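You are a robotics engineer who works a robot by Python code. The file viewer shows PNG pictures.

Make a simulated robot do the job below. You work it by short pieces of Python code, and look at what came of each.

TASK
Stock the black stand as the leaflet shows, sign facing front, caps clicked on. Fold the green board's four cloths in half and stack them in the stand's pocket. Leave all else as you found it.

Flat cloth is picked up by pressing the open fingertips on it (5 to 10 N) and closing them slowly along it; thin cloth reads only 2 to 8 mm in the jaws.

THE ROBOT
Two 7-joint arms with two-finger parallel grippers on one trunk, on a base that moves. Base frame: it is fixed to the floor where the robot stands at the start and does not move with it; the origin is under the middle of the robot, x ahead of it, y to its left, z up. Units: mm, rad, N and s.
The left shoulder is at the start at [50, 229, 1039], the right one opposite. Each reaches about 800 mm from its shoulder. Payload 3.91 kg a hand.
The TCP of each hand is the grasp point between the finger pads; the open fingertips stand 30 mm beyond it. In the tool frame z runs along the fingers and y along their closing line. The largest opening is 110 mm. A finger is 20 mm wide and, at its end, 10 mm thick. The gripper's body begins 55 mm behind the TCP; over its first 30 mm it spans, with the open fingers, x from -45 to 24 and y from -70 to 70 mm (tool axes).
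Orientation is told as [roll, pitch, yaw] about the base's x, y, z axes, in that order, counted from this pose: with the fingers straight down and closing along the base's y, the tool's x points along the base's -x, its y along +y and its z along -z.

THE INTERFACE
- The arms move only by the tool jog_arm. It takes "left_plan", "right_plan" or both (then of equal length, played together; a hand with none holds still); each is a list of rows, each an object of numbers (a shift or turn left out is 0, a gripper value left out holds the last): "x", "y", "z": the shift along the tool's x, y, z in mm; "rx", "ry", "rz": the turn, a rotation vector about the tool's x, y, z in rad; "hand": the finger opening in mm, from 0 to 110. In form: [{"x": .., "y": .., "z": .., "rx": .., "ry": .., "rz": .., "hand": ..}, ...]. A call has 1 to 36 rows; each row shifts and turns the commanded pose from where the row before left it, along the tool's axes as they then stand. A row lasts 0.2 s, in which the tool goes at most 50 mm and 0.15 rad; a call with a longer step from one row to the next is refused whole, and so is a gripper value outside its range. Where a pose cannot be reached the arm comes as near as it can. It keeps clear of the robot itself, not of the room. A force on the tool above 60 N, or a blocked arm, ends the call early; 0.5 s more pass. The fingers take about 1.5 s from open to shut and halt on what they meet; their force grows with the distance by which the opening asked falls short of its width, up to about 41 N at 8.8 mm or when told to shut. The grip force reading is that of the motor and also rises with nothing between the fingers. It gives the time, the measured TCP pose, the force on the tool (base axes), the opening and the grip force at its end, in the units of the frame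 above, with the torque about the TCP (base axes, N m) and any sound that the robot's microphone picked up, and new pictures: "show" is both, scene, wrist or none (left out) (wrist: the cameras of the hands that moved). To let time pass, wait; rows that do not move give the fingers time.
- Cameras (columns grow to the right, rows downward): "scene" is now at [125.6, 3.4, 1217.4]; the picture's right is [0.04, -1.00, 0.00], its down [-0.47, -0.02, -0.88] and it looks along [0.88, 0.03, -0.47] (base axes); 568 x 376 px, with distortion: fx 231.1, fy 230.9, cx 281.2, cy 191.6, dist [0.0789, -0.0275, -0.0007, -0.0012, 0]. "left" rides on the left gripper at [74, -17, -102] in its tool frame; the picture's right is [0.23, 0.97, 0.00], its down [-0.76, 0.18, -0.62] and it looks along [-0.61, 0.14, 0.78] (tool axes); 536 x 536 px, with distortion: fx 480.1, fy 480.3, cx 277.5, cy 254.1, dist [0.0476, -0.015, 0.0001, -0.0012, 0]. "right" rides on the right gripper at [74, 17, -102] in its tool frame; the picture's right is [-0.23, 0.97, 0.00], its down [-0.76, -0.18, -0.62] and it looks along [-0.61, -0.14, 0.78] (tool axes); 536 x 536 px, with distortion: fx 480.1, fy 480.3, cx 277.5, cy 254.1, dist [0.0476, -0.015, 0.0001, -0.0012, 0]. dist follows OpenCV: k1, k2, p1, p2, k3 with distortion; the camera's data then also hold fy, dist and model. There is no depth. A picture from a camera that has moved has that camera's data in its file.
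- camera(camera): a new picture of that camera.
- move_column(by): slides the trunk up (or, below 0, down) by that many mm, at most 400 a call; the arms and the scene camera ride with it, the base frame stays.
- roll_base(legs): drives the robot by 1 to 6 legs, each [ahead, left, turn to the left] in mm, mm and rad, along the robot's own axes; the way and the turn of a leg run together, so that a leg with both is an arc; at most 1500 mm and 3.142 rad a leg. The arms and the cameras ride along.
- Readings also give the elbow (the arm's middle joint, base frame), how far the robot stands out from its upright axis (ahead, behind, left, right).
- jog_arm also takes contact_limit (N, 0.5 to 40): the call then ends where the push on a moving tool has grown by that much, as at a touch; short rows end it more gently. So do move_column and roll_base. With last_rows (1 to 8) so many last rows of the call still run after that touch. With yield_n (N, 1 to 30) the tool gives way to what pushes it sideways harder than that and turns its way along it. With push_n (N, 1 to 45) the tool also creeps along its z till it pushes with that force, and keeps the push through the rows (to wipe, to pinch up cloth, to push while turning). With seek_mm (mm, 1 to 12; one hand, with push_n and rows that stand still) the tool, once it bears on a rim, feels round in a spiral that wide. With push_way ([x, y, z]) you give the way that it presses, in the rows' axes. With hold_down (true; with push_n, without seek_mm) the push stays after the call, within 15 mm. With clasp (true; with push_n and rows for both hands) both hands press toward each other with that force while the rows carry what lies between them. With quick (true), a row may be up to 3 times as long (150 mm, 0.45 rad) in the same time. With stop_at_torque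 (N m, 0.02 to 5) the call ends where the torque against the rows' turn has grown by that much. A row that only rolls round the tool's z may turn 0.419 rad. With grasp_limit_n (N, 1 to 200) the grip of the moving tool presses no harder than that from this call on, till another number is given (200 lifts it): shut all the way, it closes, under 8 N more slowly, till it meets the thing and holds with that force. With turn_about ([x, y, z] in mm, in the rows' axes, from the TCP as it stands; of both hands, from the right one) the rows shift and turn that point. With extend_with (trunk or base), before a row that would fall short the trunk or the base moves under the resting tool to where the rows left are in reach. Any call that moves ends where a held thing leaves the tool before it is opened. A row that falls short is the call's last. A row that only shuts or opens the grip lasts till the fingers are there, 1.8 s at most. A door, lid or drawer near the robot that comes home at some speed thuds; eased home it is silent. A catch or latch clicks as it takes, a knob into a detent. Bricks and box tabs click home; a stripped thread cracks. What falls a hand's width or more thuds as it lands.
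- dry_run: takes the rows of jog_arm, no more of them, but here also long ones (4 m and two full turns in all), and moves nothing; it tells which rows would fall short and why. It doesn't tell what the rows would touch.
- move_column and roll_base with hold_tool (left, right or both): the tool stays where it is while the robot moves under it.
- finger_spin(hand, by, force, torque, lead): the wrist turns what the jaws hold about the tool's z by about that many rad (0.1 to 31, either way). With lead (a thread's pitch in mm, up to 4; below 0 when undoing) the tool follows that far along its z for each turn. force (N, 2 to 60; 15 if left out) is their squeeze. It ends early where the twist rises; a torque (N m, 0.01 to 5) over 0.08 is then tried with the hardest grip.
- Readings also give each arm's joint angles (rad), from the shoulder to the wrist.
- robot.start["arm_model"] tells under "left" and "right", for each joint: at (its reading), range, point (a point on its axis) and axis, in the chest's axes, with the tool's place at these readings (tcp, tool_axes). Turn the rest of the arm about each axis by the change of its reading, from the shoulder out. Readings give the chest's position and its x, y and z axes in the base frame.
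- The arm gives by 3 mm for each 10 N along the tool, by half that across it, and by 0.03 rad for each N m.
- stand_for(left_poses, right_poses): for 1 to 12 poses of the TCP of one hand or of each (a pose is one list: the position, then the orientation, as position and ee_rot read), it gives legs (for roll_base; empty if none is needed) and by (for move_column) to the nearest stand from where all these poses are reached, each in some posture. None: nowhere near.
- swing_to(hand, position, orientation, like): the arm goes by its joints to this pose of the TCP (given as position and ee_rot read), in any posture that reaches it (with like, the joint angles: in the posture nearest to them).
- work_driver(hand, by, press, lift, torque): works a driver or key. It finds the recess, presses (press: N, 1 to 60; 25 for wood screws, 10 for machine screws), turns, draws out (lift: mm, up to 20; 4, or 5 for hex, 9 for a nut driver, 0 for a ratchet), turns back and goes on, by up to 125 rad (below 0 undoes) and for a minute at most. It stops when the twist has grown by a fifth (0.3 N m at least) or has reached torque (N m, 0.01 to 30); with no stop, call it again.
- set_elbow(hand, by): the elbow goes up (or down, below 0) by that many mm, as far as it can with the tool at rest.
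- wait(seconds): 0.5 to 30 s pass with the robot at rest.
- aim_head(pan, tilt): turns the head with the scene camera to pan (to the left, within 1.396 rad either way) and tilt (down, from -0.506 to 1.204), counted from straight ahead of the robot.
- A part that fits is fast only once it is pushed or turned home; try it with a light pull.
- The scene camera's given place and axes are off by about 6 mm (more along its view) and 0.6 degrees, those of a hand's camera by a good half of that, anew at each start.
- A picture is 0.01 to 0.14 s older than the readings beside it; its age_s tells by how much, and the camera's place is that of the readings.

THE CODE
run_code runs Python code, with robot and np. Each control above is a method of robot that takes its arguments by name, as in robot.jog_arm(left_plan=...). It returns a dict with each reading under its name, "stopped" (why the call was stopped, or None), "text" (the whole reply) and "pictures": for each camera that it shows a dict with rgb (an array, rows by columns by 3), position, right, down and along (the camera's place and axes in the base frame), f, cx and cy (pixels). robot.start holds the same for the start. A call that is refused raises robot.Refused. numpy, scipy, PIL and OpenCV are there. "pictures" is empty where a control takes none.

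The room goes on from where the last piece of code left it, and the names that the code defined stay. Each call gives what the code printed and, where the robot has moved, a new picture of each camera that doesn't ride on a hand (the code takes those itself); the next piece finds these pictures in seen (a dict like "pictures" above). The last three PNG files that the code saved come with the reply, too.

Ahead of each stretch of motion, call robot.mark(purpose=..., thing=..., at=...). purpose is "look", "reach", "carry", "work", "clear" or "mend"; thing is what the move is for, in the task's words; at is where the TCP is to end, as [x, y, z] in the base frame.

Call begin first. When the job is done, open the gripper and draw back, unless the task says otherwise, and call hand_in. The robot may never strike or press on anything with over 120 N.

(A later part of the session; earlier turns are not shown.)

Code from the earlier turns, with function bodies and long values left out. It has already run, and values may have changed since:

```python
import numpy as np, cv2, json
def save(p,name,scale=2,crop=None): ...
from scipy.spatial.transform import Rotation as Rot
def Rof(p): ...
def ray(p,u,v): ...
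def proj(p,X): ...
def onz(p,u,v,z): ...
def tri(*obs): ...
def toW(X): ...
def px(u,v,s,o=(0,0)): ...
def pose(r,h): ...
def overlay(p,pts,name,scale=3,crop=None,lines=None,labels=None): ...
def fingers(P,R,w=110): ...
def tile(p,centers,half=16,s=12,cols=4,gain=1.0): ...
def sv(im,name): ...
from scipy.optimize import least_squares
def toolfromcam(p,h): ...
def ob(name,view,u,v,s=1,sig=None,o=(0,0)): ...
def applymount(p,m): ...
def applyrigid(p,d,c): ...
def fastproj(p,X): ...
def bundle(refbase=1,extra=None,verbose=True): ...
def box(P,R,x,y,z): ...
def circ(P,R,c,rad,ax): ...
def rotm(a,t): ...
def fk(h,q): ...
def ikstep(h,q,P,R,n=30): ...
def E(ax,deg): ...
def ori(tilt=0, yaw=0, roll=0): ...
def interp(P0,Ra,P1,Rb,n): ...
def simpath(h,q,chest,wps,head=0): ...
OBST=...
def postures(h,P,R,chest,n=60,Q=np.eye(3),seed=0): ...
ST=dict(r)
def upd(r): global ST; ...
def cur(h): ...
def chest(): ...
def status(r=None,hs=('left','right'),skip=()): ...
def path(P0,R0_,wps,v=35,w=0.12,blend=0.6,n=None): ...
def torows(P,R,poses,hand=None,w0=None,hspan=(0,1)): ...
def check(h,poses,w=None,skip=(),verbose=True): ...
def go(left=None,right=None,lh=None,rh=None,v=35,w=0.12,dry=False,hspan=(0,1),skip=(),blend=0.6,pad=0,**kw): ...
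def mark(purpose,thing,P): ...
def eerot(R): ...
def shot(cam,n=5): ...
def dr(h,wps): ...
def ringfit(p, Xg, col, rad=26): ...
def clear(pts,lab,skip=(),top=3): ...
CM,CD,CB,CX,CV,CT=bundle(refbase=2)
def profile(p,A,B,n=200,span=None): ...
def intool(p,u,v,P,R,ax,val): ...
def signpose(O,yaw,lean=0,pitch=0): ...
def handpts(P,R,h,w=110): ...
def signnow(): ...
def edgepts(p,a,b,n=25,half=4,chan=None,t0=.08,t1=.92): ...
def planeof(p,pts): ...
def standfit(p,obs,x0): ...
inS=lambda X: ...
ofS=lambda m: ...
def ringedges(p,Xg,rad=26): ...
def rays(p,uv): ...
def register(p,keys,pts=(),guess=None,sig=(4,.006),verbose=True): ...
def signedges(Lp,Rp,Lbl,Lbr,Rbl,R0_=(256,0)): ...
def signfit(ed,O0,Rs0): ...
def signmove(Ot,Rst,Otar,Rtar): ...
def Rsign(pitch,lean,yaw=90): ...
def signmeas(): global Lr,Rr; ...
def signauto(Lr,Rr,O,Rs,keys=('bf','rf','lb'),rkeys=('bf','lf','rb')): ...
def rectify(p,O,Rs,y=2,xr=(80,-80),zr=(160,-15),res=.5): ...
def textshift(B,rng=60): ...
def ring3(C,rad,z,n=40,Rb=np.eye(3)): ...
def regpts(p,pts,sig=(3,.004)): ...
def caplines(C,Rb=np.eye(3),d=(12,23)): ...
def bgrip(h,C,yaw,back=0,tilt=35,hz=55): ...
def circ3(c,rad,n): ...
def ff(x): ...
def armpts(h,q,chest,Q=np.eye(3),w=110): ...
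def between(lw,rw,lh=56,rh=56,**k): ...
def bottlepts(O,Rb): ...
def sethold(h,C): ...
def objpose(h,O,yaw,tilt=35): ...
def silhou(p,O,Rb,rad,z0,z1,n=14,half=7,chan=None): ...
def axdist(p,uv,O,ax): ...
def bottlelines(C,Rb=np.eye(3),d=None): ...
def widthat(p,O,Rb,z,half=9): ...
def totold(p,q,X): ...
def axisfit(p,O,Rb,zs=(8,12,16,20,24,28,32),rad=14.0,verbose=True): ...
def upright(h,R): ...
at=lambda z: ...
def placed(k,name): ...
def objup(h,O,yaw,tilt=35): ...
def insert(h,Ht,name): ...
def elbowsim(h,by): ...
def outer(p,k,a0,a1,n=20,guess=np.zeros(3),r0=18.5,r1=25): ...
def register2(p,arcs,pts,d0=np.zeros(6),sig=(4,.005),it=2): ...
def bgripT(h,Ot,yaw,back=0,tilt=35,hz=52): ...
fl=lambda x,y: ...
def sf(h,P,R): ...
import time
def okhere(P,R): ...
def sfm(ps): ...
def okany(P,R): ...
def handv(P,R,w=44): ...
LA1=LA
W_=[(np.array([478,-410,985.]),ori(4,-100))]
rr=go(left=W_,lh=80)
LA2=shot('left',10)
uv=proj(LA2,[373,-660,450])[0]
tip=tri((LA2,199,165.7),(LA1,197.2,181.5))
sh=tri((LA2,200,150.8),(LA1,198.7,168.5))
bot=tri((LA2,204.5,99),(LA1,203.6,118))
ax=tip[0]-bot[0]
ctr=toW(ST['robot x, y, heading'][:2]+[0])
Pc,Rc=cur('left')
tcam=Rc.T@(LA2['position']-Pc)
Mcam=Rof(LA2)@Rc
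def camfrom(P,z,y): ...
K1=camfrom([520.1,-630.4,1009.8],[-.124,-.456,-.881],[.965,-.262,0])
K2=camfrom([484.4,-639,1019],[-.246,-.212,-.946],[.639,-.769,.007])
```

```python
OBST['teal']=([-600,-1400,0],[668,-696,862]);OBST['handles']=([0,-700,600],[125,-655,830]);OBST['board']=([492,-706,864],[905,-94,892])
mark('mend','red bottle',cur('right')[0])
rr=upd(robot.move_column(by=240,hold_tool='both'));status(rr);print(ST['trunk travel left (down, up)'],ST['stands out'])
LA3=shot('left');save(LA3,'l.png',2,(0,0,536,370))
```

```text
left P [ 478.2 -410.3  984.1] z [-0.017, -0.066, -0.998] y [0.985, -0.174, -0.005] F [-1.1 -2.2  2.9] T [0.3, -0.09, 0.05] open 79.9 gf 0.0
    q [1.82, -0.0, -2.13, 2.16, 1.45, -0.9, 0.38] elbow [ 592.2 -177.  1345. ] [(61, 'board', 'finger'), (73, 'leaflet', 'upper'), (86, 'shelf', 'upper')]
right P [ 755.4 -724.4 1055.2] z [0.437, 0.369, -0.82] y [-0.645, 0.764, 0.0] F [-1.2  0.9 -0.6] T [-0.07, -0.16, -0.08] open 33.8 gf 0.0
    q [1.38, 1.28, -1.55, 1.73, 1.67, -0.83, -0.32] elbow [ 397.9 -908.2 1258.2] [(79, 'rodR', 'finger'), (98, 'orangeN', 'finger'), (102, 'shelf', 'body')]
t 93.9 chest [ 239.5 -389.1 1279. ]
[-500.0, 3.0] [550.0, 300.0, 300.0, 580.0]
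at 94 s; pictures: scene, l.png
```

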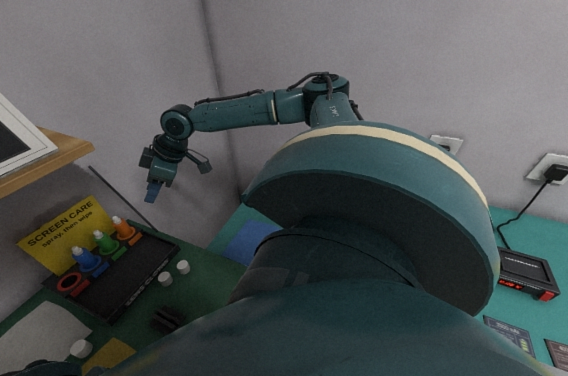

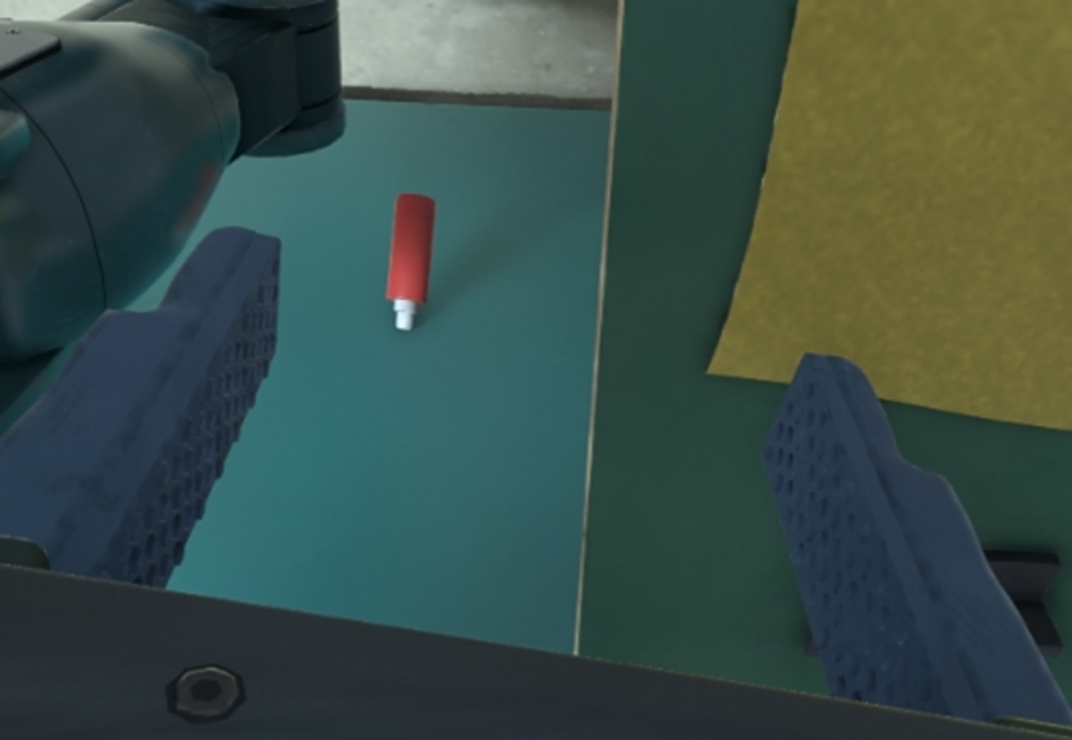

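```python
t0=time.time()
print('front limit u of fingertip')
for v in (-560,-520):
    for z in (540,580,640,720,800,900):
        Rr_=ori(25,110);pz=lambda u:np.array([u,v,z])-Rr_[:,2]*30
        print(v,z,''.join('o' if okhere(pz(u),Rr_) else '.' for u in range(340,540,20)),round(time.time()-t0))
print(list(range(340,540,20)))
print('side limit at u=380')
for z in (540,600,660,720,800,900):
    Rr_=ori(22,90);pz=lambda v:np.array([380,v,z])-Rr_[:,2]*30
    print(z,''.join('o' if okhere(pz(v),Rr_) else '.' for v in range(-610,-530,10)))
```

```text
front limit u of fingertip
-560 540 .......... 5
-560 580 .......... 10
-560 640 .....ooo.. 14
-560 720 .....ooooo 19
-560 800 ...ooooooo 24
-560 900 ...ooooooo 28
-520 540 .......... 31
-520 580 .......... 36
-520 640 ......oo.. 41
-520 720 .....ooooo 47
-520 800 ...ooooooo 50
-520 900 ...ooooooo 53
[340, 360, 380, 400, 420, 440, 460, 480, 500, 520]
side limit at u=380
540 ........
600 oo......
660 oo......
720 ooo.....
800 oooo....
900 ........
at 94 s; pictures: scene
```

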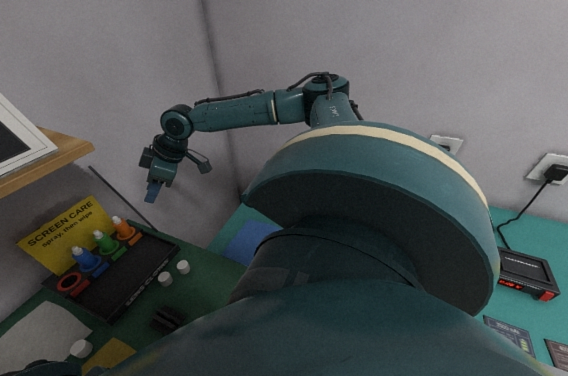

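```python
BB=np.array([377,-625,447.]);BA=np.array([373,-693,506.])-BB;BA/=np.linalg.norm(BA)
CTR=np.array([238.5,-388.8])
def hp(w):
    pts=[]
    for x in (-18,18):
        for y in (-52,0,52):
            for z in (-59,-96): pts.append([x,y,z,4.5])
    for sg in (-1,1):
        for x in (-8,8):
            for yy in (2,8): pts.append([x,sg*(w/2+yy),28,2])
            for z in (5,-25,-50): pts.append([x,sg*(w/2+12),z,3])
    pts+=[[-40,y,z,5] for y in (-14,14) for z in (-65,-98)]+[[0,0,-122,36],[0,0,-155,30],[0,0,-190,42],[80,18,-109,22],[50,12,-118,12]]
    return np.array(pts,float)
def boxd(p,lo,hi):
    d=np.maximum(np.array(lo)-p[:,:3],p[:,:3]-np.array(hi));return np.linalg.norm(np.maximum(d,0),axis=1)+np.minimum(d.max(1),0)-p[:,3]
def gapclear(p,arm=None):
    if arm is not None: p=np.vstack([p,arm])
    r_=np.linalg.norm(p[:,:2]-CTR,axis=1)-312;z=p[:,2]-452;cyl=np.where((r_>0)&(z>0),np.hypot(r_,z),np.maximum(r_,z))-p[:,3]
    return dict(door=boxd(p,*OBST['teal']).min(),board=boxd(p,*OBST['board']).min(),box=min(boxd(p,[50,-586,400],[423,-190,770]).min(),boxd(p,[50,-568,770],[380,-210,950]).min()),hull=cyl.min())
def gpose(x):
    phi,th,mis,s,dep=x   # roll about the bottle, angle to its axis, closing-axis error, place along it, depth in the jaws
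    n=np.array([0,0,1.])-BA*BA[2];n/=np.linalg.norm(n);m=np.cross(BA,n);m*=np.sign(m[0])
    e=np.cos(phi)*n+np.sin(phi)*m;z=-(np.sin(th)*e+np.cos(th)*BA);xx=-BA-z*(-BA@z);xx/=np.linalg.norm(xx);R=np.c_[xx,np.cross(z,xx),z]@rotm([0,0,1],mis)
    return BB+BA*s-z*dep,R
def world(p,P,R): q=p.copy();q[:,:3]=q[:,:3]@R.T+P;return q
from scipy.optimize import differential_evolution
for w_,mis in ((46,.05),(46,.2),(42,.3)):
    HP=hp(w_)
    def cost(x):
        c=gapclear(world(HP,*gpose(x)));return -min(c['door']-4,c['box']+3,c['hull']+3)
    s=differential_evolution(cost,[(0,1.4),(.5,1.7),(-mis,mis),(35,60),(14,23)],seed=1,maxiter=60,tol=1e-3);P,R=gpose(s.x)
    print(w_,np.round(np.degrees(s.x[:3])),s.x[3:],{k:round(v,1) for k,v in gapclear(world(HP,P,R)).items()},'P',P,'z',np.round(R[:,2],2).tolist(),'y',np.round(R[:,1],2).tolist(),'wrist',P-190*R[:,2],'cam',P+R@[74,17,-102])
```

```text
46 [29. 70. -3.] [44.8 23. ] {'door': np.float64(12.8), 'board': np.float64(165.4), 'box': np.float64(5.8), 'hull': np.float64(6.0)} P [ 385.7 -653.2  495.9] z [-0.47, -0.25, -0.85] y [0.87, -0.32, -0.38] wrist [ 474.2 -606.2  657.4] cam [ 461.1 -565.8  549.2]
46 [ 32.  75. -11.] [51.3 23. ] {'door': np.float64(14.5), 'board': np.float64(173.6), 'box': np.float64(7.5), 'hull': np.float64(7.5)} P [ 386.9 -656.6  498.7] z [-0.53, -0.31, -0.79] y [0.85, -0.22, -0.48] wrist [ 487.9 -597.5  648.5] cam [ 457.1 -560.1  542.8]
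42 [ 32.  77. -17.] [54.6 23. ] {'door': np.float64(14.9), 'board': np.float64(175.2), 'box': np.float64(8.0), 'hull': np.float64(7.9)} P [ 387.  -658.5  500.4] z [-0.54, -0.33, -0.77] y [0.84, -0.13, -0.53] wrist [ 490.2 -595.2  646.8] cam [ 450.9 -557.6  544.1]
at 94 s; pictures: none, as the robot has not moved
```

```python
def armonly(J): return np.array([np.r_[J[1]+(J[3]-J[1])*t,55 if t==1 else 48] for t in np.linspace(.3,1,6)]+[np.r_[J[3]+(J[5]-J[3])*t,44-8*t] for t in np.linspace(.1,.9,10)])
def sim(q,c,wps,w=46,h='right',n=10,show=True):
    Q=chest()[1];q=np.array(q,float);HP=hp(w)
    for wp_ in wps:
        P,R=wp_[:2];p,Rc,_,_=fk(h,q);worst={};me=0
        for a,b in interp(p,Rc,Q.T@(np.array(P,float)-c),Q.T@R,n):
            q,e,er,J=ikstep(h,q,a,b);me=max(me,e+er*300);J=J@Q.T+c
            for k,v in gapclear(world(HP,Q@a+c,Q@b),armonly(J)).items(): worst[k]=min(worst.get(k,1e9),round(v))
        if show: print(np.array(P),'err %.0f'%me,worst,np.round(q,2).tolist(),'el',J[3],clear(*armpts(h,q,c,Q,w),top=1,skip=('board','teal')))
    return q
def elbowsim2(h,q,by):
    keep=ST[h+'_joint angles'];ST[h+'_joint angles']=list(q);o=elbowsim(h,by);ST[h+'_joint angles']=keep;return o
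c=chest()[0];q=ST['right_joint angles']
q1=sim(q,c,[([620,-770,1010],ori(20,0))])
q2=elbowsim2('right',q1,-290);print('elbow down',np.round(q2,2).tolist(),fk('right',q2)[2][3]+c)
q3=sim(q2,c,[([520,-700,950],ori(6,-60)),([462,-645,925],ori(0,-92)),([440,-638,860],ori(0,-95)),([418,-638,790],ori(0,-100)),([425,-640,700],ori(3,-105,-8)),([430,-640,620],ori(8,-108,-18))])
```

```text
[ 620 -770 1010] err 0 {'door': 117, 'board': 93, 'box': 239, 'hull': 566} [1.33, 1.56, -1.66, 2.18, 1.13, -1.03, 0.74] el [ 312.9 -927.6 1271.8] [(103, 'stand', 'finger')]
elbow down [0.05, 0.4, 0.37, 2.18, 0.52, -1.97, -0.05] [ 322.6 -746.3  998.1]
[ 520 -700  950] err 0 {'door': 57, 'board': 27, 'box': 118, 'hull': 477} [-0.22, 0.59, 0.02, 2.36, 0.54, -2.01, 1.44] el [ 254.5 -791.7 1024. ] [(82, 'device', 'upper')]
[ 462 -645  925] err 0 {'door': 45, 'board': 3, 'box': 69, 'hull': 443} [-0.4, 0.4, -0.03, 2.47, 0.39, -2.0, 1.97] el [ 197.  -738.5 1008.4] [(105, 'holder', 'finger')]
[ 440 -638  860] err 0 {'door': 43, 'board': -1, 'box': 44, 'hull': 378} [-0.56, 0.37, -0.09, 2.34, 0.26, -1.73, 1.98] el [ 154.6 -728.1 1022.2] [(85, 'holder', 'cam')]
[ 418 -638  790] err 0 {'door': 11, 'board': 2, 'box': 37, 'hull': 308} [-0.64, 0.31, -0.11, 2.15, 0.18, -1.47, 2.01] el [ 131.  -712.3 1029.6] [(86, 'holder', 'cam')]
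[ 425 -640  700] err 0 {'door': 10, 'board': -3, 'box': 18, 'hull': 214} [-0.44, 0.24, -0.15, 1.74, 0.17, -1.41, 2.02] el [ 178.3 -689.3  998.2] [(97, 'holder', 'wrist')]
[ 430 -640  620] err 0 {'door': 10, 'board': -17, 'box': 13, 'hull': 130} [-0.19, 0.17, -0.19, 1.23, 0.16, -1.36, 2.01] el [ 251.8 -666.   974.6] [(100, 'holder', 'wrist')]
at 94 s; pictures: none, as the robot has not moved
```

```python
for by in (-150,-200):
    q2=elbowsim2('right',q,by);print('elbow down',np.round(q2,2).tolist(),fk('right',q2)[2][3]+c)
    ENTRY=[([620,-740,1000],ori(22,0)),([510,-705,955],ori(8,-60)),([455,-655,935],ori(2,-90)),([425,-640,870],ori(2,-92)),([408,-634,800],ori(2,-95)),([410,-634,730],ori(2,-104)),([415,-636,660],ori(4,-110,-3))]
    q3=sim(q2,c,ENTRY,w=34)
```

```text
elbow down [0.46, 0.88, -0.2, 1.73, 1.22, -1.4, -0.4] [ 395.4 -854.3 1107.3]
[ 620 -740 1000] err 0 {'door': 107, 'board': 78, 'box': 210, 'hull': 552} [-0.12, 0.99, 0.03, 2.23, 0.84, -1.5, 0.53] el [ 290.1 -876.9 1107.5] [(83, 'stand', 'finger')]
[ 510 -705  955] err 0 {'door': 62, 'board': 32, 'box': 127, 'hull': 482} [-0.27, 0.66, 0.02, 2.41, 0.55, -1.97, 1.5] el [ 245.1 -808.3 1037.7] [(73, 'device', 'upper')]
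[ 455 -655  935] err 0 {'door': 51, 'board': 16, 'box': 79, 'hull': 453} [-0.42, 0.48, -0.03, 2.51, 0.43, -2.0, 2.0] el [ 196.9 -760.7 1019.4] [(110, 'device', 'upper')]
[ 425 -640  870] err 0 {'door': 39, 'board': 15, 'box': 46, 'hull': 388} [-0.6, 0.45, -0.13, 2.4, 0.25, -1.73, 2.02] el [ 149.  -749.4 1035.6] [(103, 'holder', 'body')]
[ 408 -634  800] err 0 {'door': 19, 'board': 18, 'box': 31, 'hull': 318} [-0.65, 0.39, -0.19, 2.2, 0.16, -1.49, 2.04] el [ 131.6 -733.8 1038.3] [(102, 'holder', 'cam')]
[ 410 -634  730] err 0 {'door': 17, 'board': 24, 'box': 20, 'hull': 248} [-0.6, 0.3, -0.19, 1.93, 0.11, -1.31, 2.11] el [ 139.9 -706.  1021.8] [(100, 'holder', 'cam')]
[ 415 -636  660] err 0 {'door': 16, 'board': 23, 'box': 6, 'hull': 176} [-0.46, 0.22, -0.19, 1.61, 0.09, -1.2, 2.15] el [ 173.8 -682.5  998.4] [(117, 'holder', 'wrist')]
elbow down [0.43, 0.62, 0.05, 1.73, 1.0, -1.64, -0.52] [ 412.5 -799.  1058.6]
[ 620 -740 1000] err 0 {'door': 101, 'board': 78, 'box': 172, 'hull': 518} [-0.05, 0.56, 0.21, 2.23, 0.61, -1.8, 0.19] el [ 297.5 -785.7 1017.7] [(83, 'stand', 'finger')]
[ 510 -705  955] err 0 {'door': 62, 'board': 32, 'box': 122, 'hull': 482} [-0.27, 0.62, 0.04, 2.41, 0.52, -2.0, 1.46] el [ 243.4 -798.  1030.3] [(79, 'device', 'upper')]
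[ 455 -655  935] err 0 {'door': 51, 'board': 16, 'box': 79, 'hull': 453} [-0.42, 0.48, -0.03, 2.51, 0.43, -2.01, 1.99] el [ 196.7 -759.8 1019. ] [(111, 'device', 'upper')]
[ 425 -640  870] err 0 {'door': 39, 'board': 15, 'box': 46, 'hull': 388} [-0.6, 0.44, -0.13, 2.4, 0.25, -1.73, 2.01] el [ 148.6 -748.5 1035.3] [(103, 'holder', 'body')]
[ 408 -634  800] err 0 {'door': 19, 'board': 18, 'box': 31, 'hull': 318} [-0.65, 0.39, -0.19, 2.2, 0.15, -1.49, 2.04] el [ 131.3 -732.9 1038.2] [(102, 'holder', 'cam')]
[ 410 -634  730] err 0 {'door': 17, 'board': 24, 'box': 20, 'hull': 248} [-0.6, 0.3, -0.19, 1.93, 0.11, -1.31, 2.11] el [ 139.6 -705.2 1021.7] [(100, 'holder', 'cam')]
[ 415 -636  660] err 0 {'door': 16, 'board': 23, 'box': 6, 'hull': 176} [-0.46, 0.22, -0.19, 1.61, 0.09, -1.2, 2.15] el [ 173.6 -681.8  998.3] [(117, 'holder', 'wrist')]
at 94 s; pictures: none, as the robot has not moved
```

```python
mark('mend','red bottle',[455,-657,940])
rr=upd(robot.set_elbow(hand='right',by=-190));status(rr,('right',))
W_=[(np.array([620,-745,1005.]),ori(22,0)),(np.array([512,-708,960.]),ori(9,-58)),(np.array([460,-660,938.]),ori(4,-88))]
sim(ST['right_joint angles'],chest()[0],W_,w=34);go(right=W_,dry=True);between(None,W_,80,34)
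print(dr('right',W_+[(np.array(a,float),b) for a,b in ENTRY[3:]]))
```

```text
right P [ 755.3 -724.9 1055.7] z [0.435, 0.371, -0.82] y [-0.646, 0.763, 0.002] F [-1.2  1.1 -0.9] T [-0.08, -0.18, -0.1] open 33.8 gf 0.1
    q [0.43, 0.7, -0.01, 1.72, 1.07, -1.57, -0.48] elbow [ 406.9 -816.8 1071.9] [(79, 'rodR', 'finger'), (87, 'device', 'upper'), (99, 'orangeN', 'finger')]
t 96.3 chest [ 239.3 -388.9 1279.8]
[ 620. -745. 1005.] err 0 {'door': 112, 'board': 83, 'box': 201, 'hull': 545} [-0.07, 0.68, 0.18, 2.23, 0.7, -1.74, 0.28] el [ 292.7 -815.9 1040.6] [(68, 'device', 'upper')]
[ 512. -708.  960.] err 0 {'door': 67, 'board': 37, 'box': 129, 'hull': 488} [-0.26, 0.65, 0.03, 2.42, 0.54, -1.98, 1.45] el [ 245.6 -807.  1037.5] [(74, 'device', 'upper')]
[ 460. -660.  938.] err 0 {'door': 52, 'board': 17, 'box': 85, 'hull': 456} [-0.39, 0.54, -0.07, 2.5, 0.45, -2.0, 2.02] el [ 208.4 -777.3 1026. ] [(97, 'device', 'upper')]
check right 21 rows; ikerr 0.0 [(18, ('board', 'finger')), (53, ('teal', 'finger')), (67, ('device', 'upper')), (82, ('stand', 'finger')), (86, ('rodR', 'finger'))] q [-0.39, 0.56, -0.07, 2.5, 0.46, -2.0, 2.04] elbow [ 209.8 -781.5 1028.3]
every row is in reach
between arms (116, 20, 'body', 'cam')
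every row is in reach
at 96 s; pictures: scene
```

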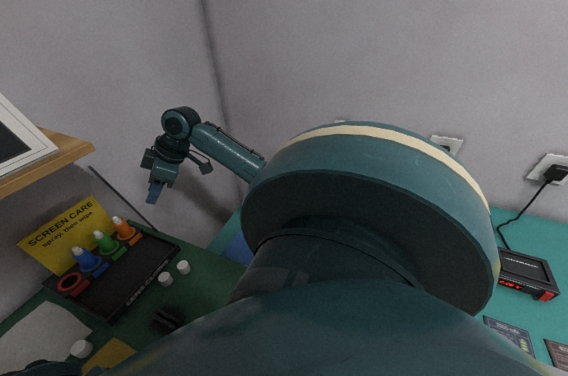

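```python
rr=go(right=W_,v=28,w=.11);status(rr,('right',))
RA=shot('right');LA=shot('left')
ln=[np.array([[u,-696,853] for u in np.linspace(250,520,10)]),np.array([[494,v,892] for v in np.linspace(-600,-704.4,5)]+[[u,-704.4,892] for u in (520,560)])]
overlay(RA,None,'r.png',2,(0,0,536,370),lines=ln);save(LA,'l.png',2,(0,0,536,370))
```

```text
["right joints allow a turn about the tool's z of: [0.873, -5.76]"]
right P [ 459.7 -658.6  937.5] z [0.004, -0.071, -0.997] y [1.0, 0.027, 0.002] F [ 3.2 -1.7  1.2] T [0.28, 0.44, -0.11] open 33.8 gf 0.0
    q [-0.3, 0.91, -0.28, 2.5, 0.66, -1.8, 2.38] elbow [ 252.2 -859.4 1088.1] [(17, 'board', 'finger'), (54, 'teal', 'finger'), (73, 'device', 'upper')]
t 101.3 chest [ 239.1 -389.  1279.3]
at 101 s; pictures: scene, r.png, l.png
```

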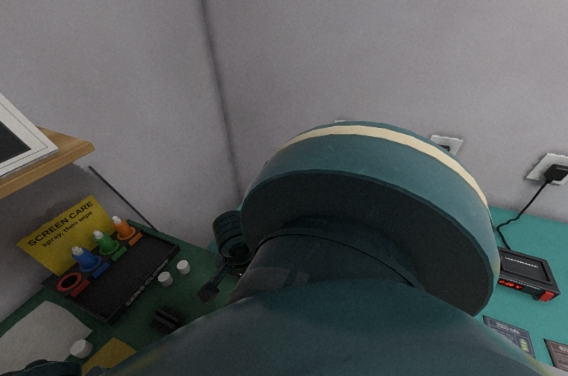

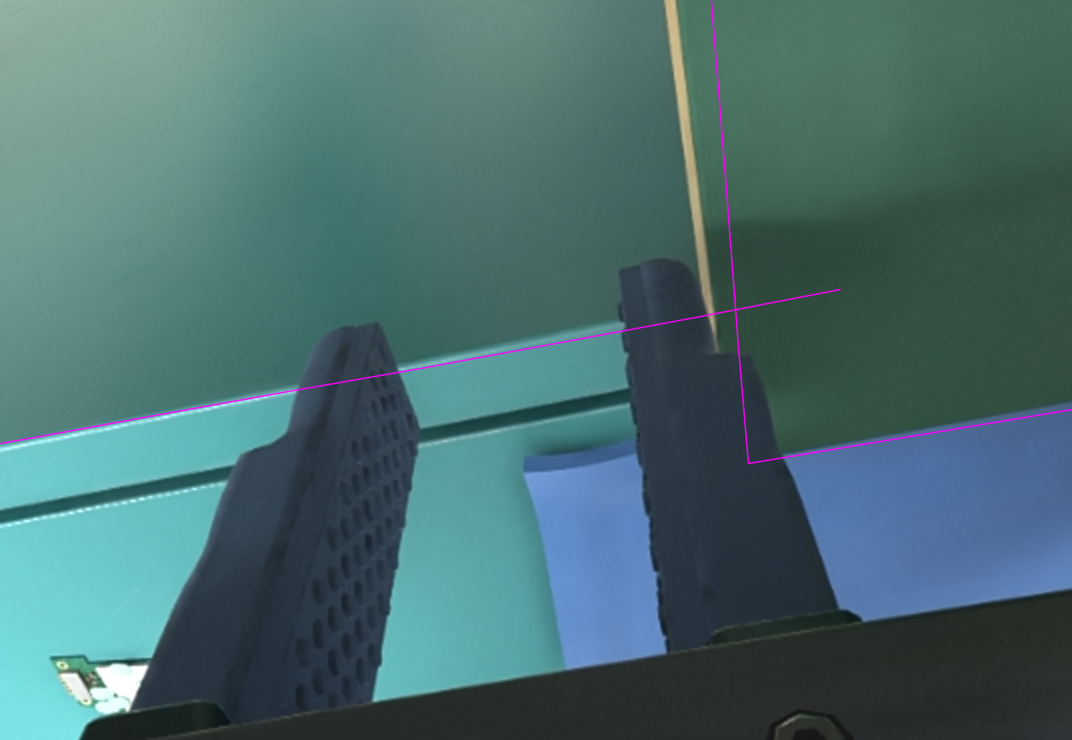

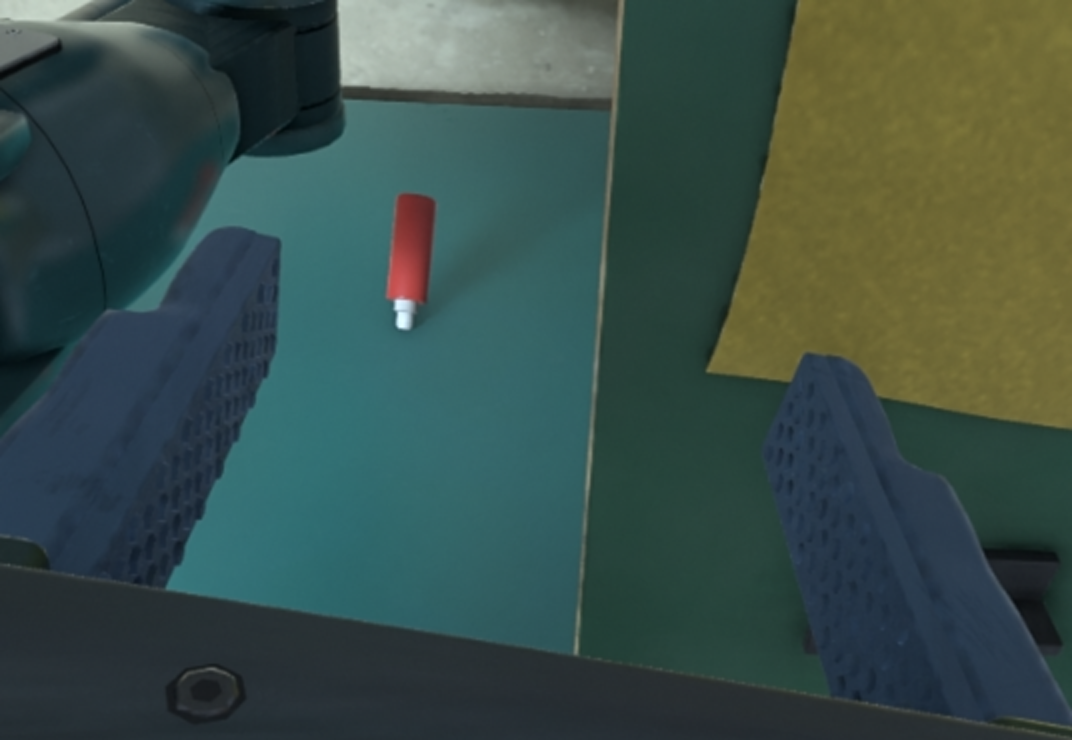

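```python
OBST['board']=([487,-706,864],[905,-94,892]);OBST['teal']=([-600,-1400,0],[668,-695,862])
c=chest()[0];q=ST['right_joint angles']
EN=[([428,-644,900],ori(3,-91)),([410,-634,850],ori(2,-93)),([403,-632,790],ori(2,-96)),([406,-632,730],ori(2,-104)),([412,-634,660],ori(4,-110,-3))]
print('no correction');sim(q,c,EN,w=34)
print('corrected');q1=sim(q,c,EN[:2],w=34);q2=elbowsim2('right',q1,-75);print(np.round(q2,2).tolist(),fk('right',q2)[2][3]+c);q3=sim(q2,c,EN[2:],w=34)
```

```text
no correction
[ 428 -644  900] err 0 {'door': 40, 'board': 11, 'box': 50, 'hull': 418} [-0.44, 0.88, -0.35, 2.48, 0.5, -1.68, 2.43] el [ 220.9 -851.8 1087.1] [(76, 'device', 'upper')]
[ 410 -634  850] err 0 {'door': 40, 'board': 25, 'box': 31, 'hull': 368} [-0.51, 0.82, -0.44, 2.36, 0.36, -1.53, 2.44] el [ 200.4 -838.7 1080.1] [(78, 'device', 'upper')]
[ 403 -632  790] err 0 {'door': 19, 'board': 21, 'box': 27, 'hull': 308} [-0.51, 0.74, -0.49, 2.17, 0.27, -1.37, 2.44] el [ 190.4 -819.5 1065. ] [(80, 'device', 'upper')]
[ 406 -632  730] err 0 {'door': 18, 'board': 24, 'box': 19, 'hull': 248} [-0.47, 0.62, -0.5, 1.94, 0.23, -1.24, 2.49] el [ 188.3 -790.8 1042.2] [(91, 'device', 'upper')]
[ 412 -634  660] err 0 {'door': 9, 'board': 21, 'box': 4, 'hull': 176} [-0.36, 0.49, -0.53, 1.61, 0.24, -1.15, 2.48] el [ 209.7 -755.3 1012.6] [(114, 'device', 'upper')]
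corrected
[ 428 -644  900] err 0 {'door': 40, 'board': 11, 'box': 50, 'hull': 418} [-0.44, 0.88, -0.35, 2.48, 0.5, -1.68, 2.43] el [ 220.9 -851.8 1087.1] [(76, 'device', 'upper')]
[ 410 -634  850] err 0 {'door': 40, 'board': 25, 'box': 31, 'hull': 368} [-0.51, 0.82, -0.44, 2.36, 0.36, -1.53, 2.44] el [ 200.4 -838.7 1080.1] [(78, 'device', 'upper')]
[-0.68, -0.05, 0.06, 2.36, -0.03, -1.68, 1.54] [ 110.4 -603.5 1025.7]
[ 403 -632  790] err 0 {'door': 19, 'board': 21, 'box': 27, 'hull': 308} [-0.69, -0.07, 0.07, 2.17, -0.05, -1.48, 1.58] el [ 108.4 -596.7 1028.1] [(105, 'holder', 'cam')]
[ 406 -632  730] err 0 {'door': 18, 'board': 24, 'box': 1, 'hull': 248} [-0.62, -0.12, 0.11, 1.94, -0.07, -1.31, 1.67] el [ 126.4 -583.5 1017.4] [(104, 'holder', 'cam')]
[ 412 -634  660] err 0 {'door': 17, 'board': 21, 'box': -17, 'hull': 176} [-0.47, -0.13, 0.16, 1.61, -0.11, -1.19, 1.77] el [ 167.5 -580.2  996.3] [(119, 'holder', 'wrist')]
at 101 s; pictures: none, as the robot has not moved
```

```python
W_=[(np.array(a,float),b) for a,b in EN[:3]]+[(np.array([404,-632,755.]),ori(2,-101))]
mark('mend','red bottle',W_[-1][0])
rr=go(right=W_,v=22,contact_limit=8);status(rr,('right',))
def gapnow(w=None):
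    c,Q=chest();J=fk('right',np.array(ST['right_joint angles']))[2]@Q.T+c;return {k:round(v) for k,v in gapclear(world(hp(w or ST['right_opening']),*cur('right')),armonly(J)).items()}
print(gapnow())
RA=shot('right');LA=shot('left');save(RA,'r.png',2,(0,0,536,370));save(LA,'l.png',2,(0,0,536,370))
```

```text
["right joints allow a turn about the tool's z of: [1.222, -6.283]"]
right P [ 404.4 -632.4  755.1] z [-0.009, -0.032, -0.999] y [0.983, -0.185, -0.003] F [ 0.2 -0.4  0.4] T [0.05, 0.02, -0.01] open 33.8 gf 0.0
    q [-0.5, 0.66, -0.48, 2.04, 0.25, -1.3, 2.45] elbow [ 185.6 -800.9 1051.1] [(25, 'board', 'cam'), (32, 'teal', 'flange'), (87, 'device', 'upper')]
t 109.7 chest [ 239.4 -389.  1279. ]
{'door': 18, 'board': 26, 'box': 22, 'hull': 273}
at 110 s; pictures: scene, r.png, l.png
```

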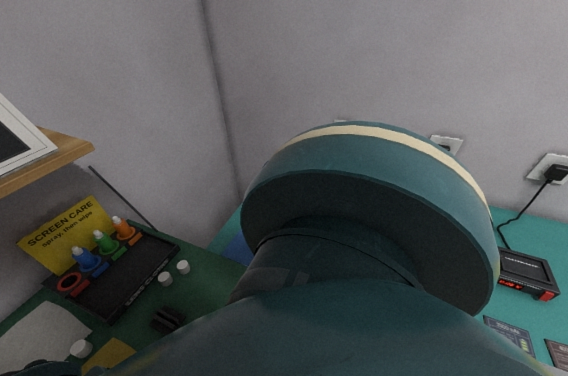

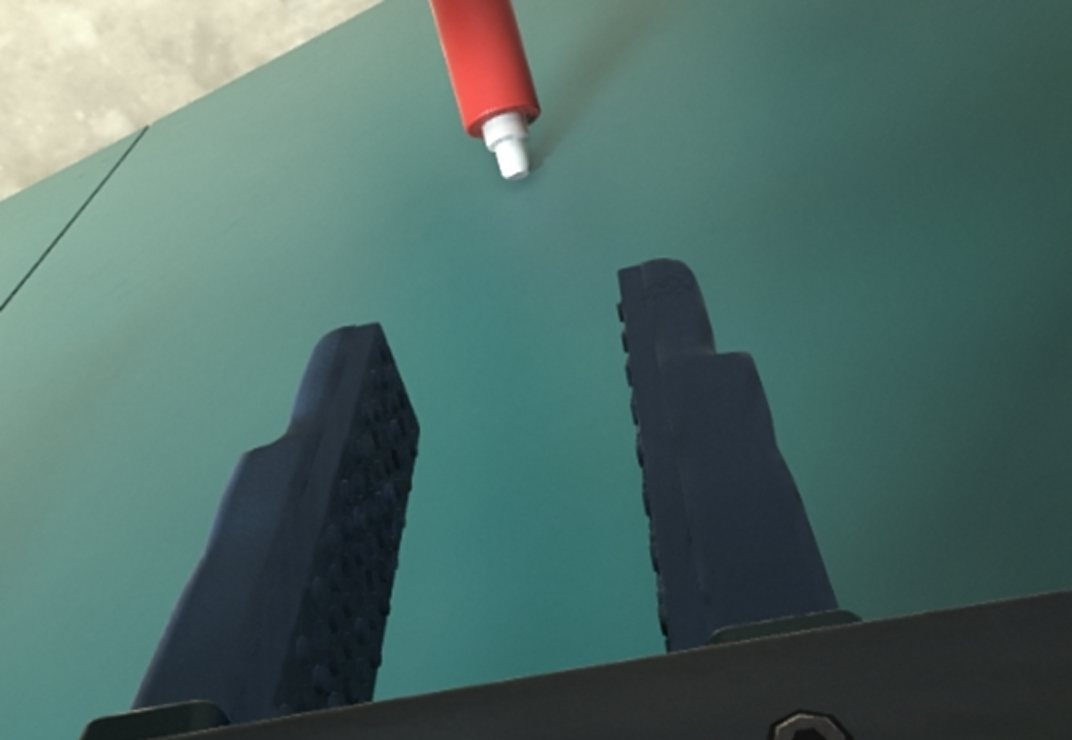

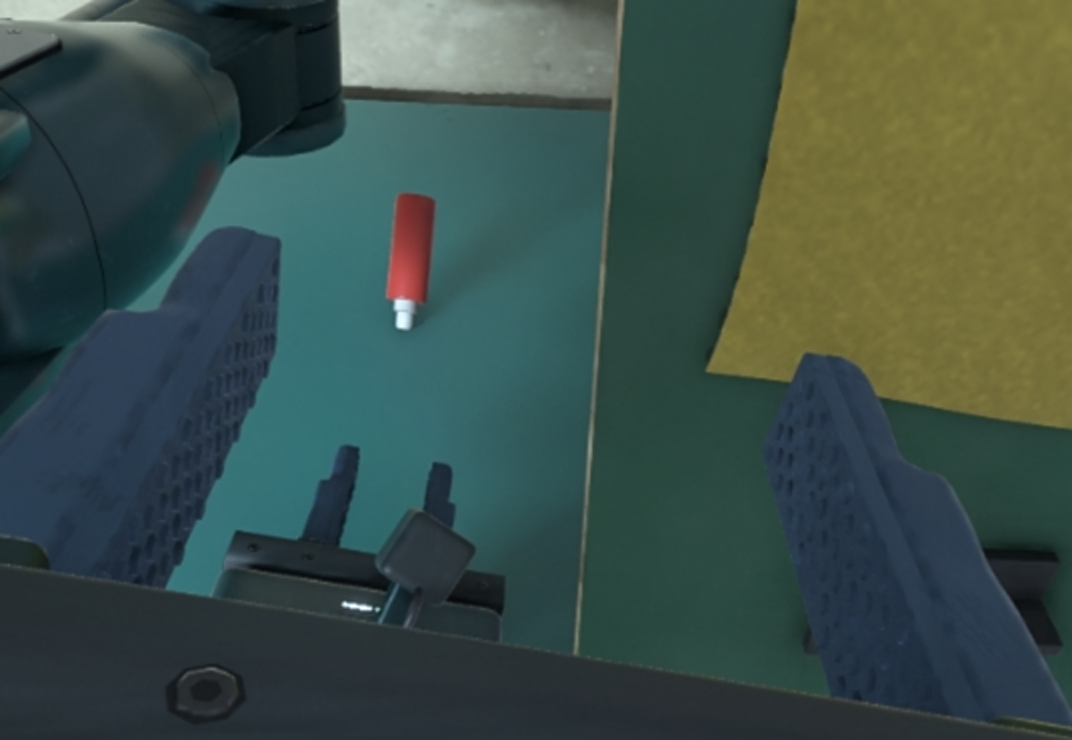

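```python
RB1=RA;LB1=LA
sv(np.hstack([tile(RA,[(250,55)],half=45,s=8,cols=1,gain=1.1),tile(LA,[(204,130)],half=45,s=8,cols=1,gain=1.2)]),'a.png')
def bottlefit(views,O0,a0,pts=(),zs=(10,20,30,40,50,60),it=3):
    O=np.array(O0,float);a=np.array(a0,float)
    for k in range(it):
        Rb=Rot.align_vectors([a],[[0,0,1]])[0].as_matrix();obs=[]
        for p in views:
            im=p['rgb'].astype(np.float32);w=p['position']-O;w=w-a*(w@a);D=np.linalg.norm(w);w/=D;t=np.cross(a,w)
            for z in zs:
                for sg in (-1,1):
                    X=O+a*z+np.outer(np.arange(4,26,.1),sg*t);uv=proj(p,X).astype(np.float32)
                    if uv.min()<1:continue
                    cc=cv2.remap(im,uv[None,:,0],uv[None,:,1],cv2.INTER_CUBIC)[0];s=cc[:,0]-cc[:,1]*.5-cc[:,2]*.5
                    out=s[-15:].mean()
                    if s[:10].mean()-out<30 or out>10: continue
                    i0=np.argmax(s<out+(s[:40].mean()-out)*.3);ins=s[max(0,i0-18):max(1,i0-10)].mean();i=np.argmax(s<(ins+out)/2);obs.append((p,uv[i]))
        def f(x):
            Oo=O+x[:3];aa=a+Rb@[x[3],x[4],0];aa/=np.linalg.norm(aa)
            return np.r_[[(axdist(p,[uv],Oo,aa)[0]-14)/.5 for p,uv in obs],np.ravel([(fastproj(p,Oo+aa*z)-uv)/s for p,z,uv,s in pts]),x[:3]/15,x[3:]/.2]
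        s=least_squares(f,np.zeros(5),loss='soft_l1');O=O+s.x[:3];a=a+Rb@[s.x[3],s.x[4],0];a/=np.linalg.norm(a)
    print('bottle',O,np.round(a,3).tolist(),'incl',round(np.degrees(np.arcsin(a[2])),1),'tip',O+a*87.5,len(obs),'rms %.2f'%np.sqrt(np.mean(s.fun**2)));return O,a
print(tri((RA,257.3,87),(LA,201.3,164)),tri((RA,251.5,61),(LA,203,149.5)))
```

```text
(array([ 377. , -681. ,  523.3]), [0.3, 0.3]) (array([ 377.7, -669.1,  505.7]), [0.4, 0.4])
at 110 s; pictures: a.png
```

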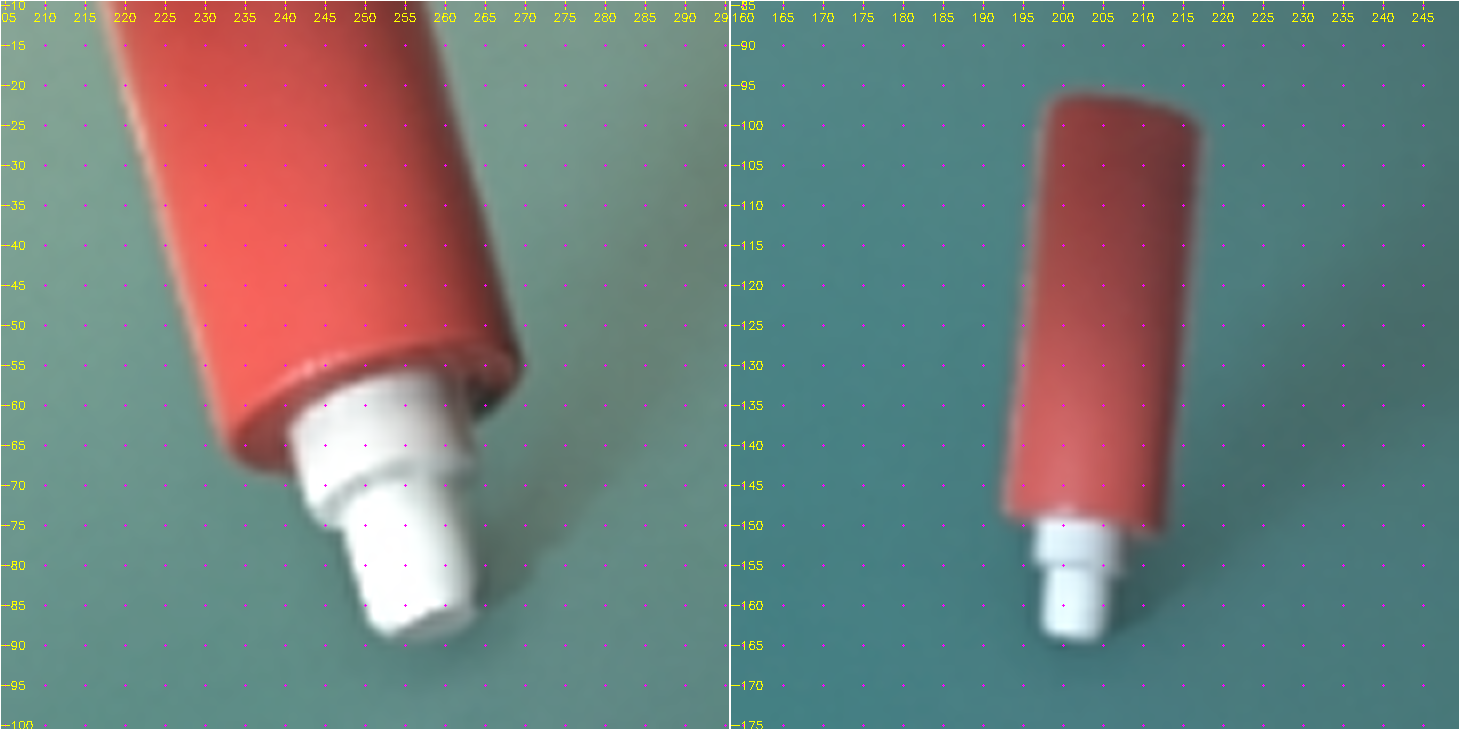

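```python
O_,a_=bottlefit([RB1],[378,-622,452],[-.02,-.72,.69],pts=[(RB1,87.5,(257.5,87),.7),(RB1,68,(251,60.3),.7)],zs=(22,30,38,46,54,62))
print('left view check',proj(LB1,[O_,O_+a_*68,O_+a_*87.5]),'seen (207.5,98) (202.5,149.7) (201.5,164)')
dL=np.array([201.5,164])-proj(LB1,O_+a_*87.5)[0]
O_,a_=bottlefit([RB1],O_,a_,pts=[(RB1,87.5,(257.5,87),.7),(RB1,68,(251,60.3),.7),(LB1,0,np.array([207.5,98])-dL,1.)],zs=(22,30,38,46,54,62))
BB,BA=O_,a_;OBST['teal']=([-600,-1400,0],[668,-688,862])
def straightarm(P,R,sh=np.array([289,-618.,0])):
    Wr=P-190*R[:,2];hz=np.linalg.norm(Wr[:2]-sh[:2]);S=np.r_[sh[:2],Wr[2]+np.sqrt(603**2-hz**2)];J=np.zeros((7,3));J[1]=S;J[5]=Wr;J[3]=S+(Wr-S)*.508+np.array([0,-18,0]);return J
for w_,mis in ((44,.05),(44,.2)):
    HP=hp(w_)
    def cost(x):
        P,R=gpose(x);c=gapclear(world(HP,P,R),armonly(straightarm(P,R)));return -min(c['door']-4,c['box']+3,c['hull']+3,c['board']-8)
    s=differential_evolution(cost,[(0,1.4),(.5,1.7),(-mis,mis),(35,58),(14,22)],seed=1,maxiter=60,tol=1e-3);P,R=gpose(s.x)
    print(w_,np.round(np.degrees(s.x[:3])),s.x[3:],{k:round(v) for k,v in gapclear(world(HP,P,R),armonly(straightarm(P,R))).items()},'P',P,'z',np.round(R[:,2],2).tolist(),'y',np.round(R[:,1],2).tolist(),'wrist',P-190*R[:,2],'cam',P+R@[74,17,-102],'shoulder z',straightarm(P,R)[1][2])
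    GX=s.x
```

```text
bottle [ 380.4 -618.8  452. ] [-0.068, -0.779, 0.623] incl 38.6 tip [ 374.5 -686.9  506.6] 9 rms 0.19
left view check [[208.7  96.8]
 [203.2 147. ]
 [201.7 161.2]] seen (207.5,98) (202.5,149.7) (201.5,164)
bottle [ 380.6 -617.   452. ] [-0.08, -0.82, 0.566] incl 34.5 tip [ 373.7 -688.8  501.6] 9 rms 0.35
44 [44. 84.  3.] [44.8 21.9] {'door': 9, 'board': 18, 'box': 2, 'hull': 2} P [ 392.7 -648.3  491.8] z [-0.71, -0.25, -0.65] y [0.67, -0.5, -0.55] wrist [ 528.3 -600.8  616.1] cam [ 491.  -569.8  510.4] shoulder z 1169.2552907068002
44 [ 40.  85. -11.] [51.6 22. ] {'door': 9, 'board': 20, 'box': 2, 'hull': 2} P [ 391.3 -652.8  496.2] z [-0.67, -0.3, -0.68] y [0.74, -0.27, -0.62] wrist [ 518.8 -595.6  624.9] cam [ 472.1 -558.9  525. ] shoulder z 1181.9457661021138
at 110 s; pictures: none, as the robot has not moved
```

```python
OBST['teal']=([-600,-1400,0],[668,-690,862])
GX=np.array([np.radians(38),np.radians(82),np.radians(-8),50,21]);PG,RGr=gpose(GX);print(PG,RGr[:,2],gapclear(world(hp(44),PG,RGr)))
c=chest()[0];q=ST['right_joint angles'];P0,R0c=cur('right')
def blendR(Ra,Rb,t): return Rot.from_rotvec(Rot.from_matrix(Rb@Ra.T).as_rotvec()*t).as_matrix()@Ra
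for by in (-25,-32):
    q2=elbowsim2('right',q,by);print('elbow',by,fk('right',q2)[2][3]+c)
    for dz in (100,):
        c2=c-[0,0,dz]
        q3=sim(q2,c2,[(P0+[0,0,-dz]+[4,0,0],ori(3,-108,-3)),([412,-632,610],blendR(R0c,RGr,.35)),([417,-636,560],blendR(R0c,RGr,.7)),(PG-RGr[:,2]*40,RGr),(PG,RGr)],w=44)
```

```text
[ 390.1 -652.4  495.5] [-0.6 -0.3 -0.7] {'door': np.float64(9.056289155035529), 'board': np.float64(189.29725323278274), 'box': np.float64(4.326956871186553), 'hull': np.float64(2.172107154725884)}
elbow -25 [ 120.2 -678.2 1025.6]
[ 408.4 -632.4  655.1] err 0 {'door': 4, 'board': 27, 'box': -7, 'hull': 171} [-0.61, 0.15, -0.07, 2.02, 0.06, -1.47, 2.02] el [ 131.4 -664.   916. ] [(31, 'handles', 'upper')]
[ 412 -632  610] err 0 {'door': -15, 'board': 22, 'box': 0, 'hull': 121} [-0.43, 0.16, -0.16, 1.75, 0.0, -1.57, 1.97] el [ 180.7 -662.8  891.8] [(28, 'handles', 'upper')]
[ 417 -636  560] err 0 {'door': -16, 'board': 39, 'box': -12, 'hull': 67} [-0.19, 0.1, -0.2, 1.33, -0.05, -1.65, 1.99] el [ 250.3 -645.5  872.2] [(78, 'handles', 'upper')]
[ 415.6 -641.8  524.4] err 0 {'door': -8, 'board': 69, 'box': -15, 'hull': 31} [0.05, 0.05, -0.22, 0.83, -0.08, -1.62, 2.01] el [ 323.8 -627.8  870.4] [(150, 'handles', 'upper')]
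[ 390.1 -652.4  495.5] err 0 {'door': 7, 'board': 71, 'box': -14, 'hull': 2} [0.07, 0.05, -0.22, 0.66, -0.08, -1.47, 2.02] el [ 330.2 -627.9  871.2] [(156, 'handles', 'upper')]
elbow -32 [ 115.6 -602.7 1022.1]
[ 408.4 -632.4  655.1] err 0 {'door': 12, 'board': 27, 'box': -34, 'hull': 171} [-0.61, -0.1, 0.1, 2.02, -0.07, -1.47, 1.76] el [ 130.7 -589.4  913.9] [(52, 'handles', 'upper')]
[ 412 -632  610] err 0 {'door': 13, 'board': 22, 'box': -32, 'hull': 121} [-0.44, -0.06, 0.03, 1.75, -0.18, -1.55, 1.75] el [ 175.4 -598.8  891. ] [(42, 'handles', 'upper')]
[ 417 -636  560] err 0 {'door': 20, 'board': 39, 'box': -25, 'hull': 67} [-0.21, -0.06, 0.02, 1.33, -0.27, -1.62, 1.82] el [ 245.7 -598.4  872.2] [(85, 'handles', 'upper')]
[ 415.6 -641.8  524.4] err 0 {'door': 20, 'board': 71, 'box': -30, 'hull': 31} [0.04, -0.06, 0.02, 0.83, -0.32, -1.6, 1.91] el [ 320.9 -600.4  870.4] [(147, 'holder', 'fore')]
[ 390.1 -652.4  495.5] err 0 {'door': 9, 'board': 72, 'box': -29, 'hull': 2} [0.06, -0.04, 0.03, 0.66, -0.31, -1.46, 1.93] el [ 328.1 -607.   870.9] [(158, 'handles', 'upper')]
at 110 s; pictures: none, as the robot has not moved
```

```python
q2=elbowsim2('right',q,-27);print(fk('right',q2)[2][3]+c)
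ST2=[([408,-630,680],ori(3,-108,-2)),([412,-630,620],blendR(R0c,RGr,.3)),([420,-633,570],blendR(R0c,RGr,.62))]
q3=sim(q2,c,ST2,w=44)
for dz in (80,88):
    c2=c-[0,0,dz];print(dz);q4=sim(q3,c2,[(ST2[-1][0],ST2[-1][1])],w=44,show=False);q4=sim(q4,c2,[ST2[-1],(PG-RGr[:,2]*40,RGr),(PG,RGr)],w=44)
```

```text
[ 116.6 -656.9 1023.9]
[ 408 -630  680] err 0 {'door': 13, 'board': 27, 'box': 4, 'hull': 197} [-0.54, 0.06, -0.04, 1.72, -0.0, -1.23, 1.95] el [ 148.5 -637.2 1003.2] [(121, 'handles', 'upper')]
[ 412 -630  620] err 0 {'door': 16, 'board': 16, 'box': -2, 'hull': 132} [-0.33, 0.06, -0.11, 1.35, -0.06, -1.25, 1.91] el [ 209.9 -635.2  979.4] [(110, 'holder', 'wrist')]
[ 420 -633  570] err 0 {'door': 21, 'board': 30, 'box': -5, 'hull': 78} [-0.0, 0.01, -0.13, 0.77, -0.13, -1.23, 1.97] el [ 308.8 -619.4  969. ] [(115, 'holder', 'fore')]
80
[ 420 -633  570] err 0 {'door': 13, 'board': 63, 'box': -15, 'hull': 78} [-0.21, 0.04, -0.12, 1.32, -0.12, -1.56, 1.93] el [ 243.9 -628.5  892. ] [(82, 'handles', 'upper')]
[ 415.6 -641.8  524.4] err 0 {'door': 14, 'board': 48, 'box': -19, 'hull': 31} [0.12, -0.0, -0.14, 0.63, -0.17, -1.5, 1.99] el [ 347.3 -614.3  893.7] [(131, 'holder', 'fore')]
[ 390.1 -652.4  495.5] err 0 {'door': 9, 'board': 42, 'box': -15, 'hull': 2} [0.21, -0.0, -0.14, 0.33, -0.17, -1.29, 2.02] el [ 374.4 -613.8  900.1] [(131, 'holder', 'fore')]
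88
[ 420 -633  570] err 0 {'door': 10, 'board': 65, 'box': -16, 'hull': 78} [-0.23, 0.04, -0.12, 1.36, -0.12, -1.59, 1.93] el [ 239.7 -629.1  884.7] [(75, 'handles', 'upper')]
[ 415.6 -641.8  524.4] err 0 {'door': 11, 'board': 58, 'box': -20, 'hull': 31} [0.08, 0.0, -0.14, 0.72, -0.17, -1.55, 1.98] el [ 336.  -615.9  883.8] [(139, 'holder', 'fore')]
[ 390.1 -652.4  495.5] err 0 {'door': 9, 'board': 59, 'box': -18, 'hull': 2} [0.13, 0.01, -0.13, 0.5, -0.16, -1.38, 2.0] el [ 350.8 -617.2  886.4] [(148, 'holder', 'fore')]
at 110 s; pictures: none, as the robot has not moved
```

```python
mark('mend','red bottle',ST2[-1][0])
rr=upd(robot.set_elbow(hand='right',by=-24));status(rr,('right',));print(gapnow())
W_=[(np.array(a,float),b) for a,b in ST2];sim(ST['right_joint angles'],chest()[0],W_,w=44);go(right=W_,dry=True,rh=44)
```

```text
right P [ 404.2 -632.   755.4] z [-0.006, -0.032, -0.999] y [0.982, -0.187, 0.0] F [ 0.1 -0.8  0. ] T [0.1, 0.01, -0.01] open 33.8 gf 0.0
    q [-0.62, 0.38, -0.23, 2.04, 0.14, -1.36, 2.15] elbow [ 137.2 -730.1 1034. ] [(25, 'board', 'cam'), (28, 'teal', 'body'), (101, 'holder', 'cam')]
t 110.8 chest [ 239.4 -389.  1279.7]
{'door': 13, 'board': 26, 'box': 21, 'hull': 273}
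[ 408. -630.  680.] err 0 {'door': 14, 'board': 27, 'box': 4, 'hull': 197} [-0.51, 0.28, -0.25, 1.72, 0.11, -1.21, 2.2] el [ 162.3 -699.9 1008.7] [(121, 'holder', 'wrist')]
[ 412. -630.  620.] err 0 {'door': 14, 'board': 16, 'box': -2, 'hull': 132} [-0.29, 0.23, -0.34, 1.34, 0.09, -1.24, 2.1] el [ 222.7 -682.   983.4] [(110, 'holder', 'wrist')]
[ 420. -633.  570.] err 0 {'door': 14, 'board': 29, 'box': -5, 'hull': 78} [0.02, 0.1, -0.37, 0.76, 0.08, -1.23, 2.08] el [ 315.7 -642.8  971.2] [(116, 'holder', 'fore')]
check right 8 rows; ikerr 0.0 [(14, ('teal', 'fore')), (18, ('board', 'wrist')), (24, ('board', 'cam')), (25, ('teal', 'body')), (27, ('teal', 'flange'))] q [0.02, 0.11, -0.37, 0.76, 0.08, -1.23, 2.08] elbow [ 315.8 -643.2  971.2]
right hand would fall short: row 6, 7, 8 (row 6: the arm would meet the robot's body; short by 21.0 mm and 0.087 rad; another posture of the arm reaches the last pose; with extend_with the robot looks for a place from which the rows are in reach)
at 111 s; pictures: scene
```

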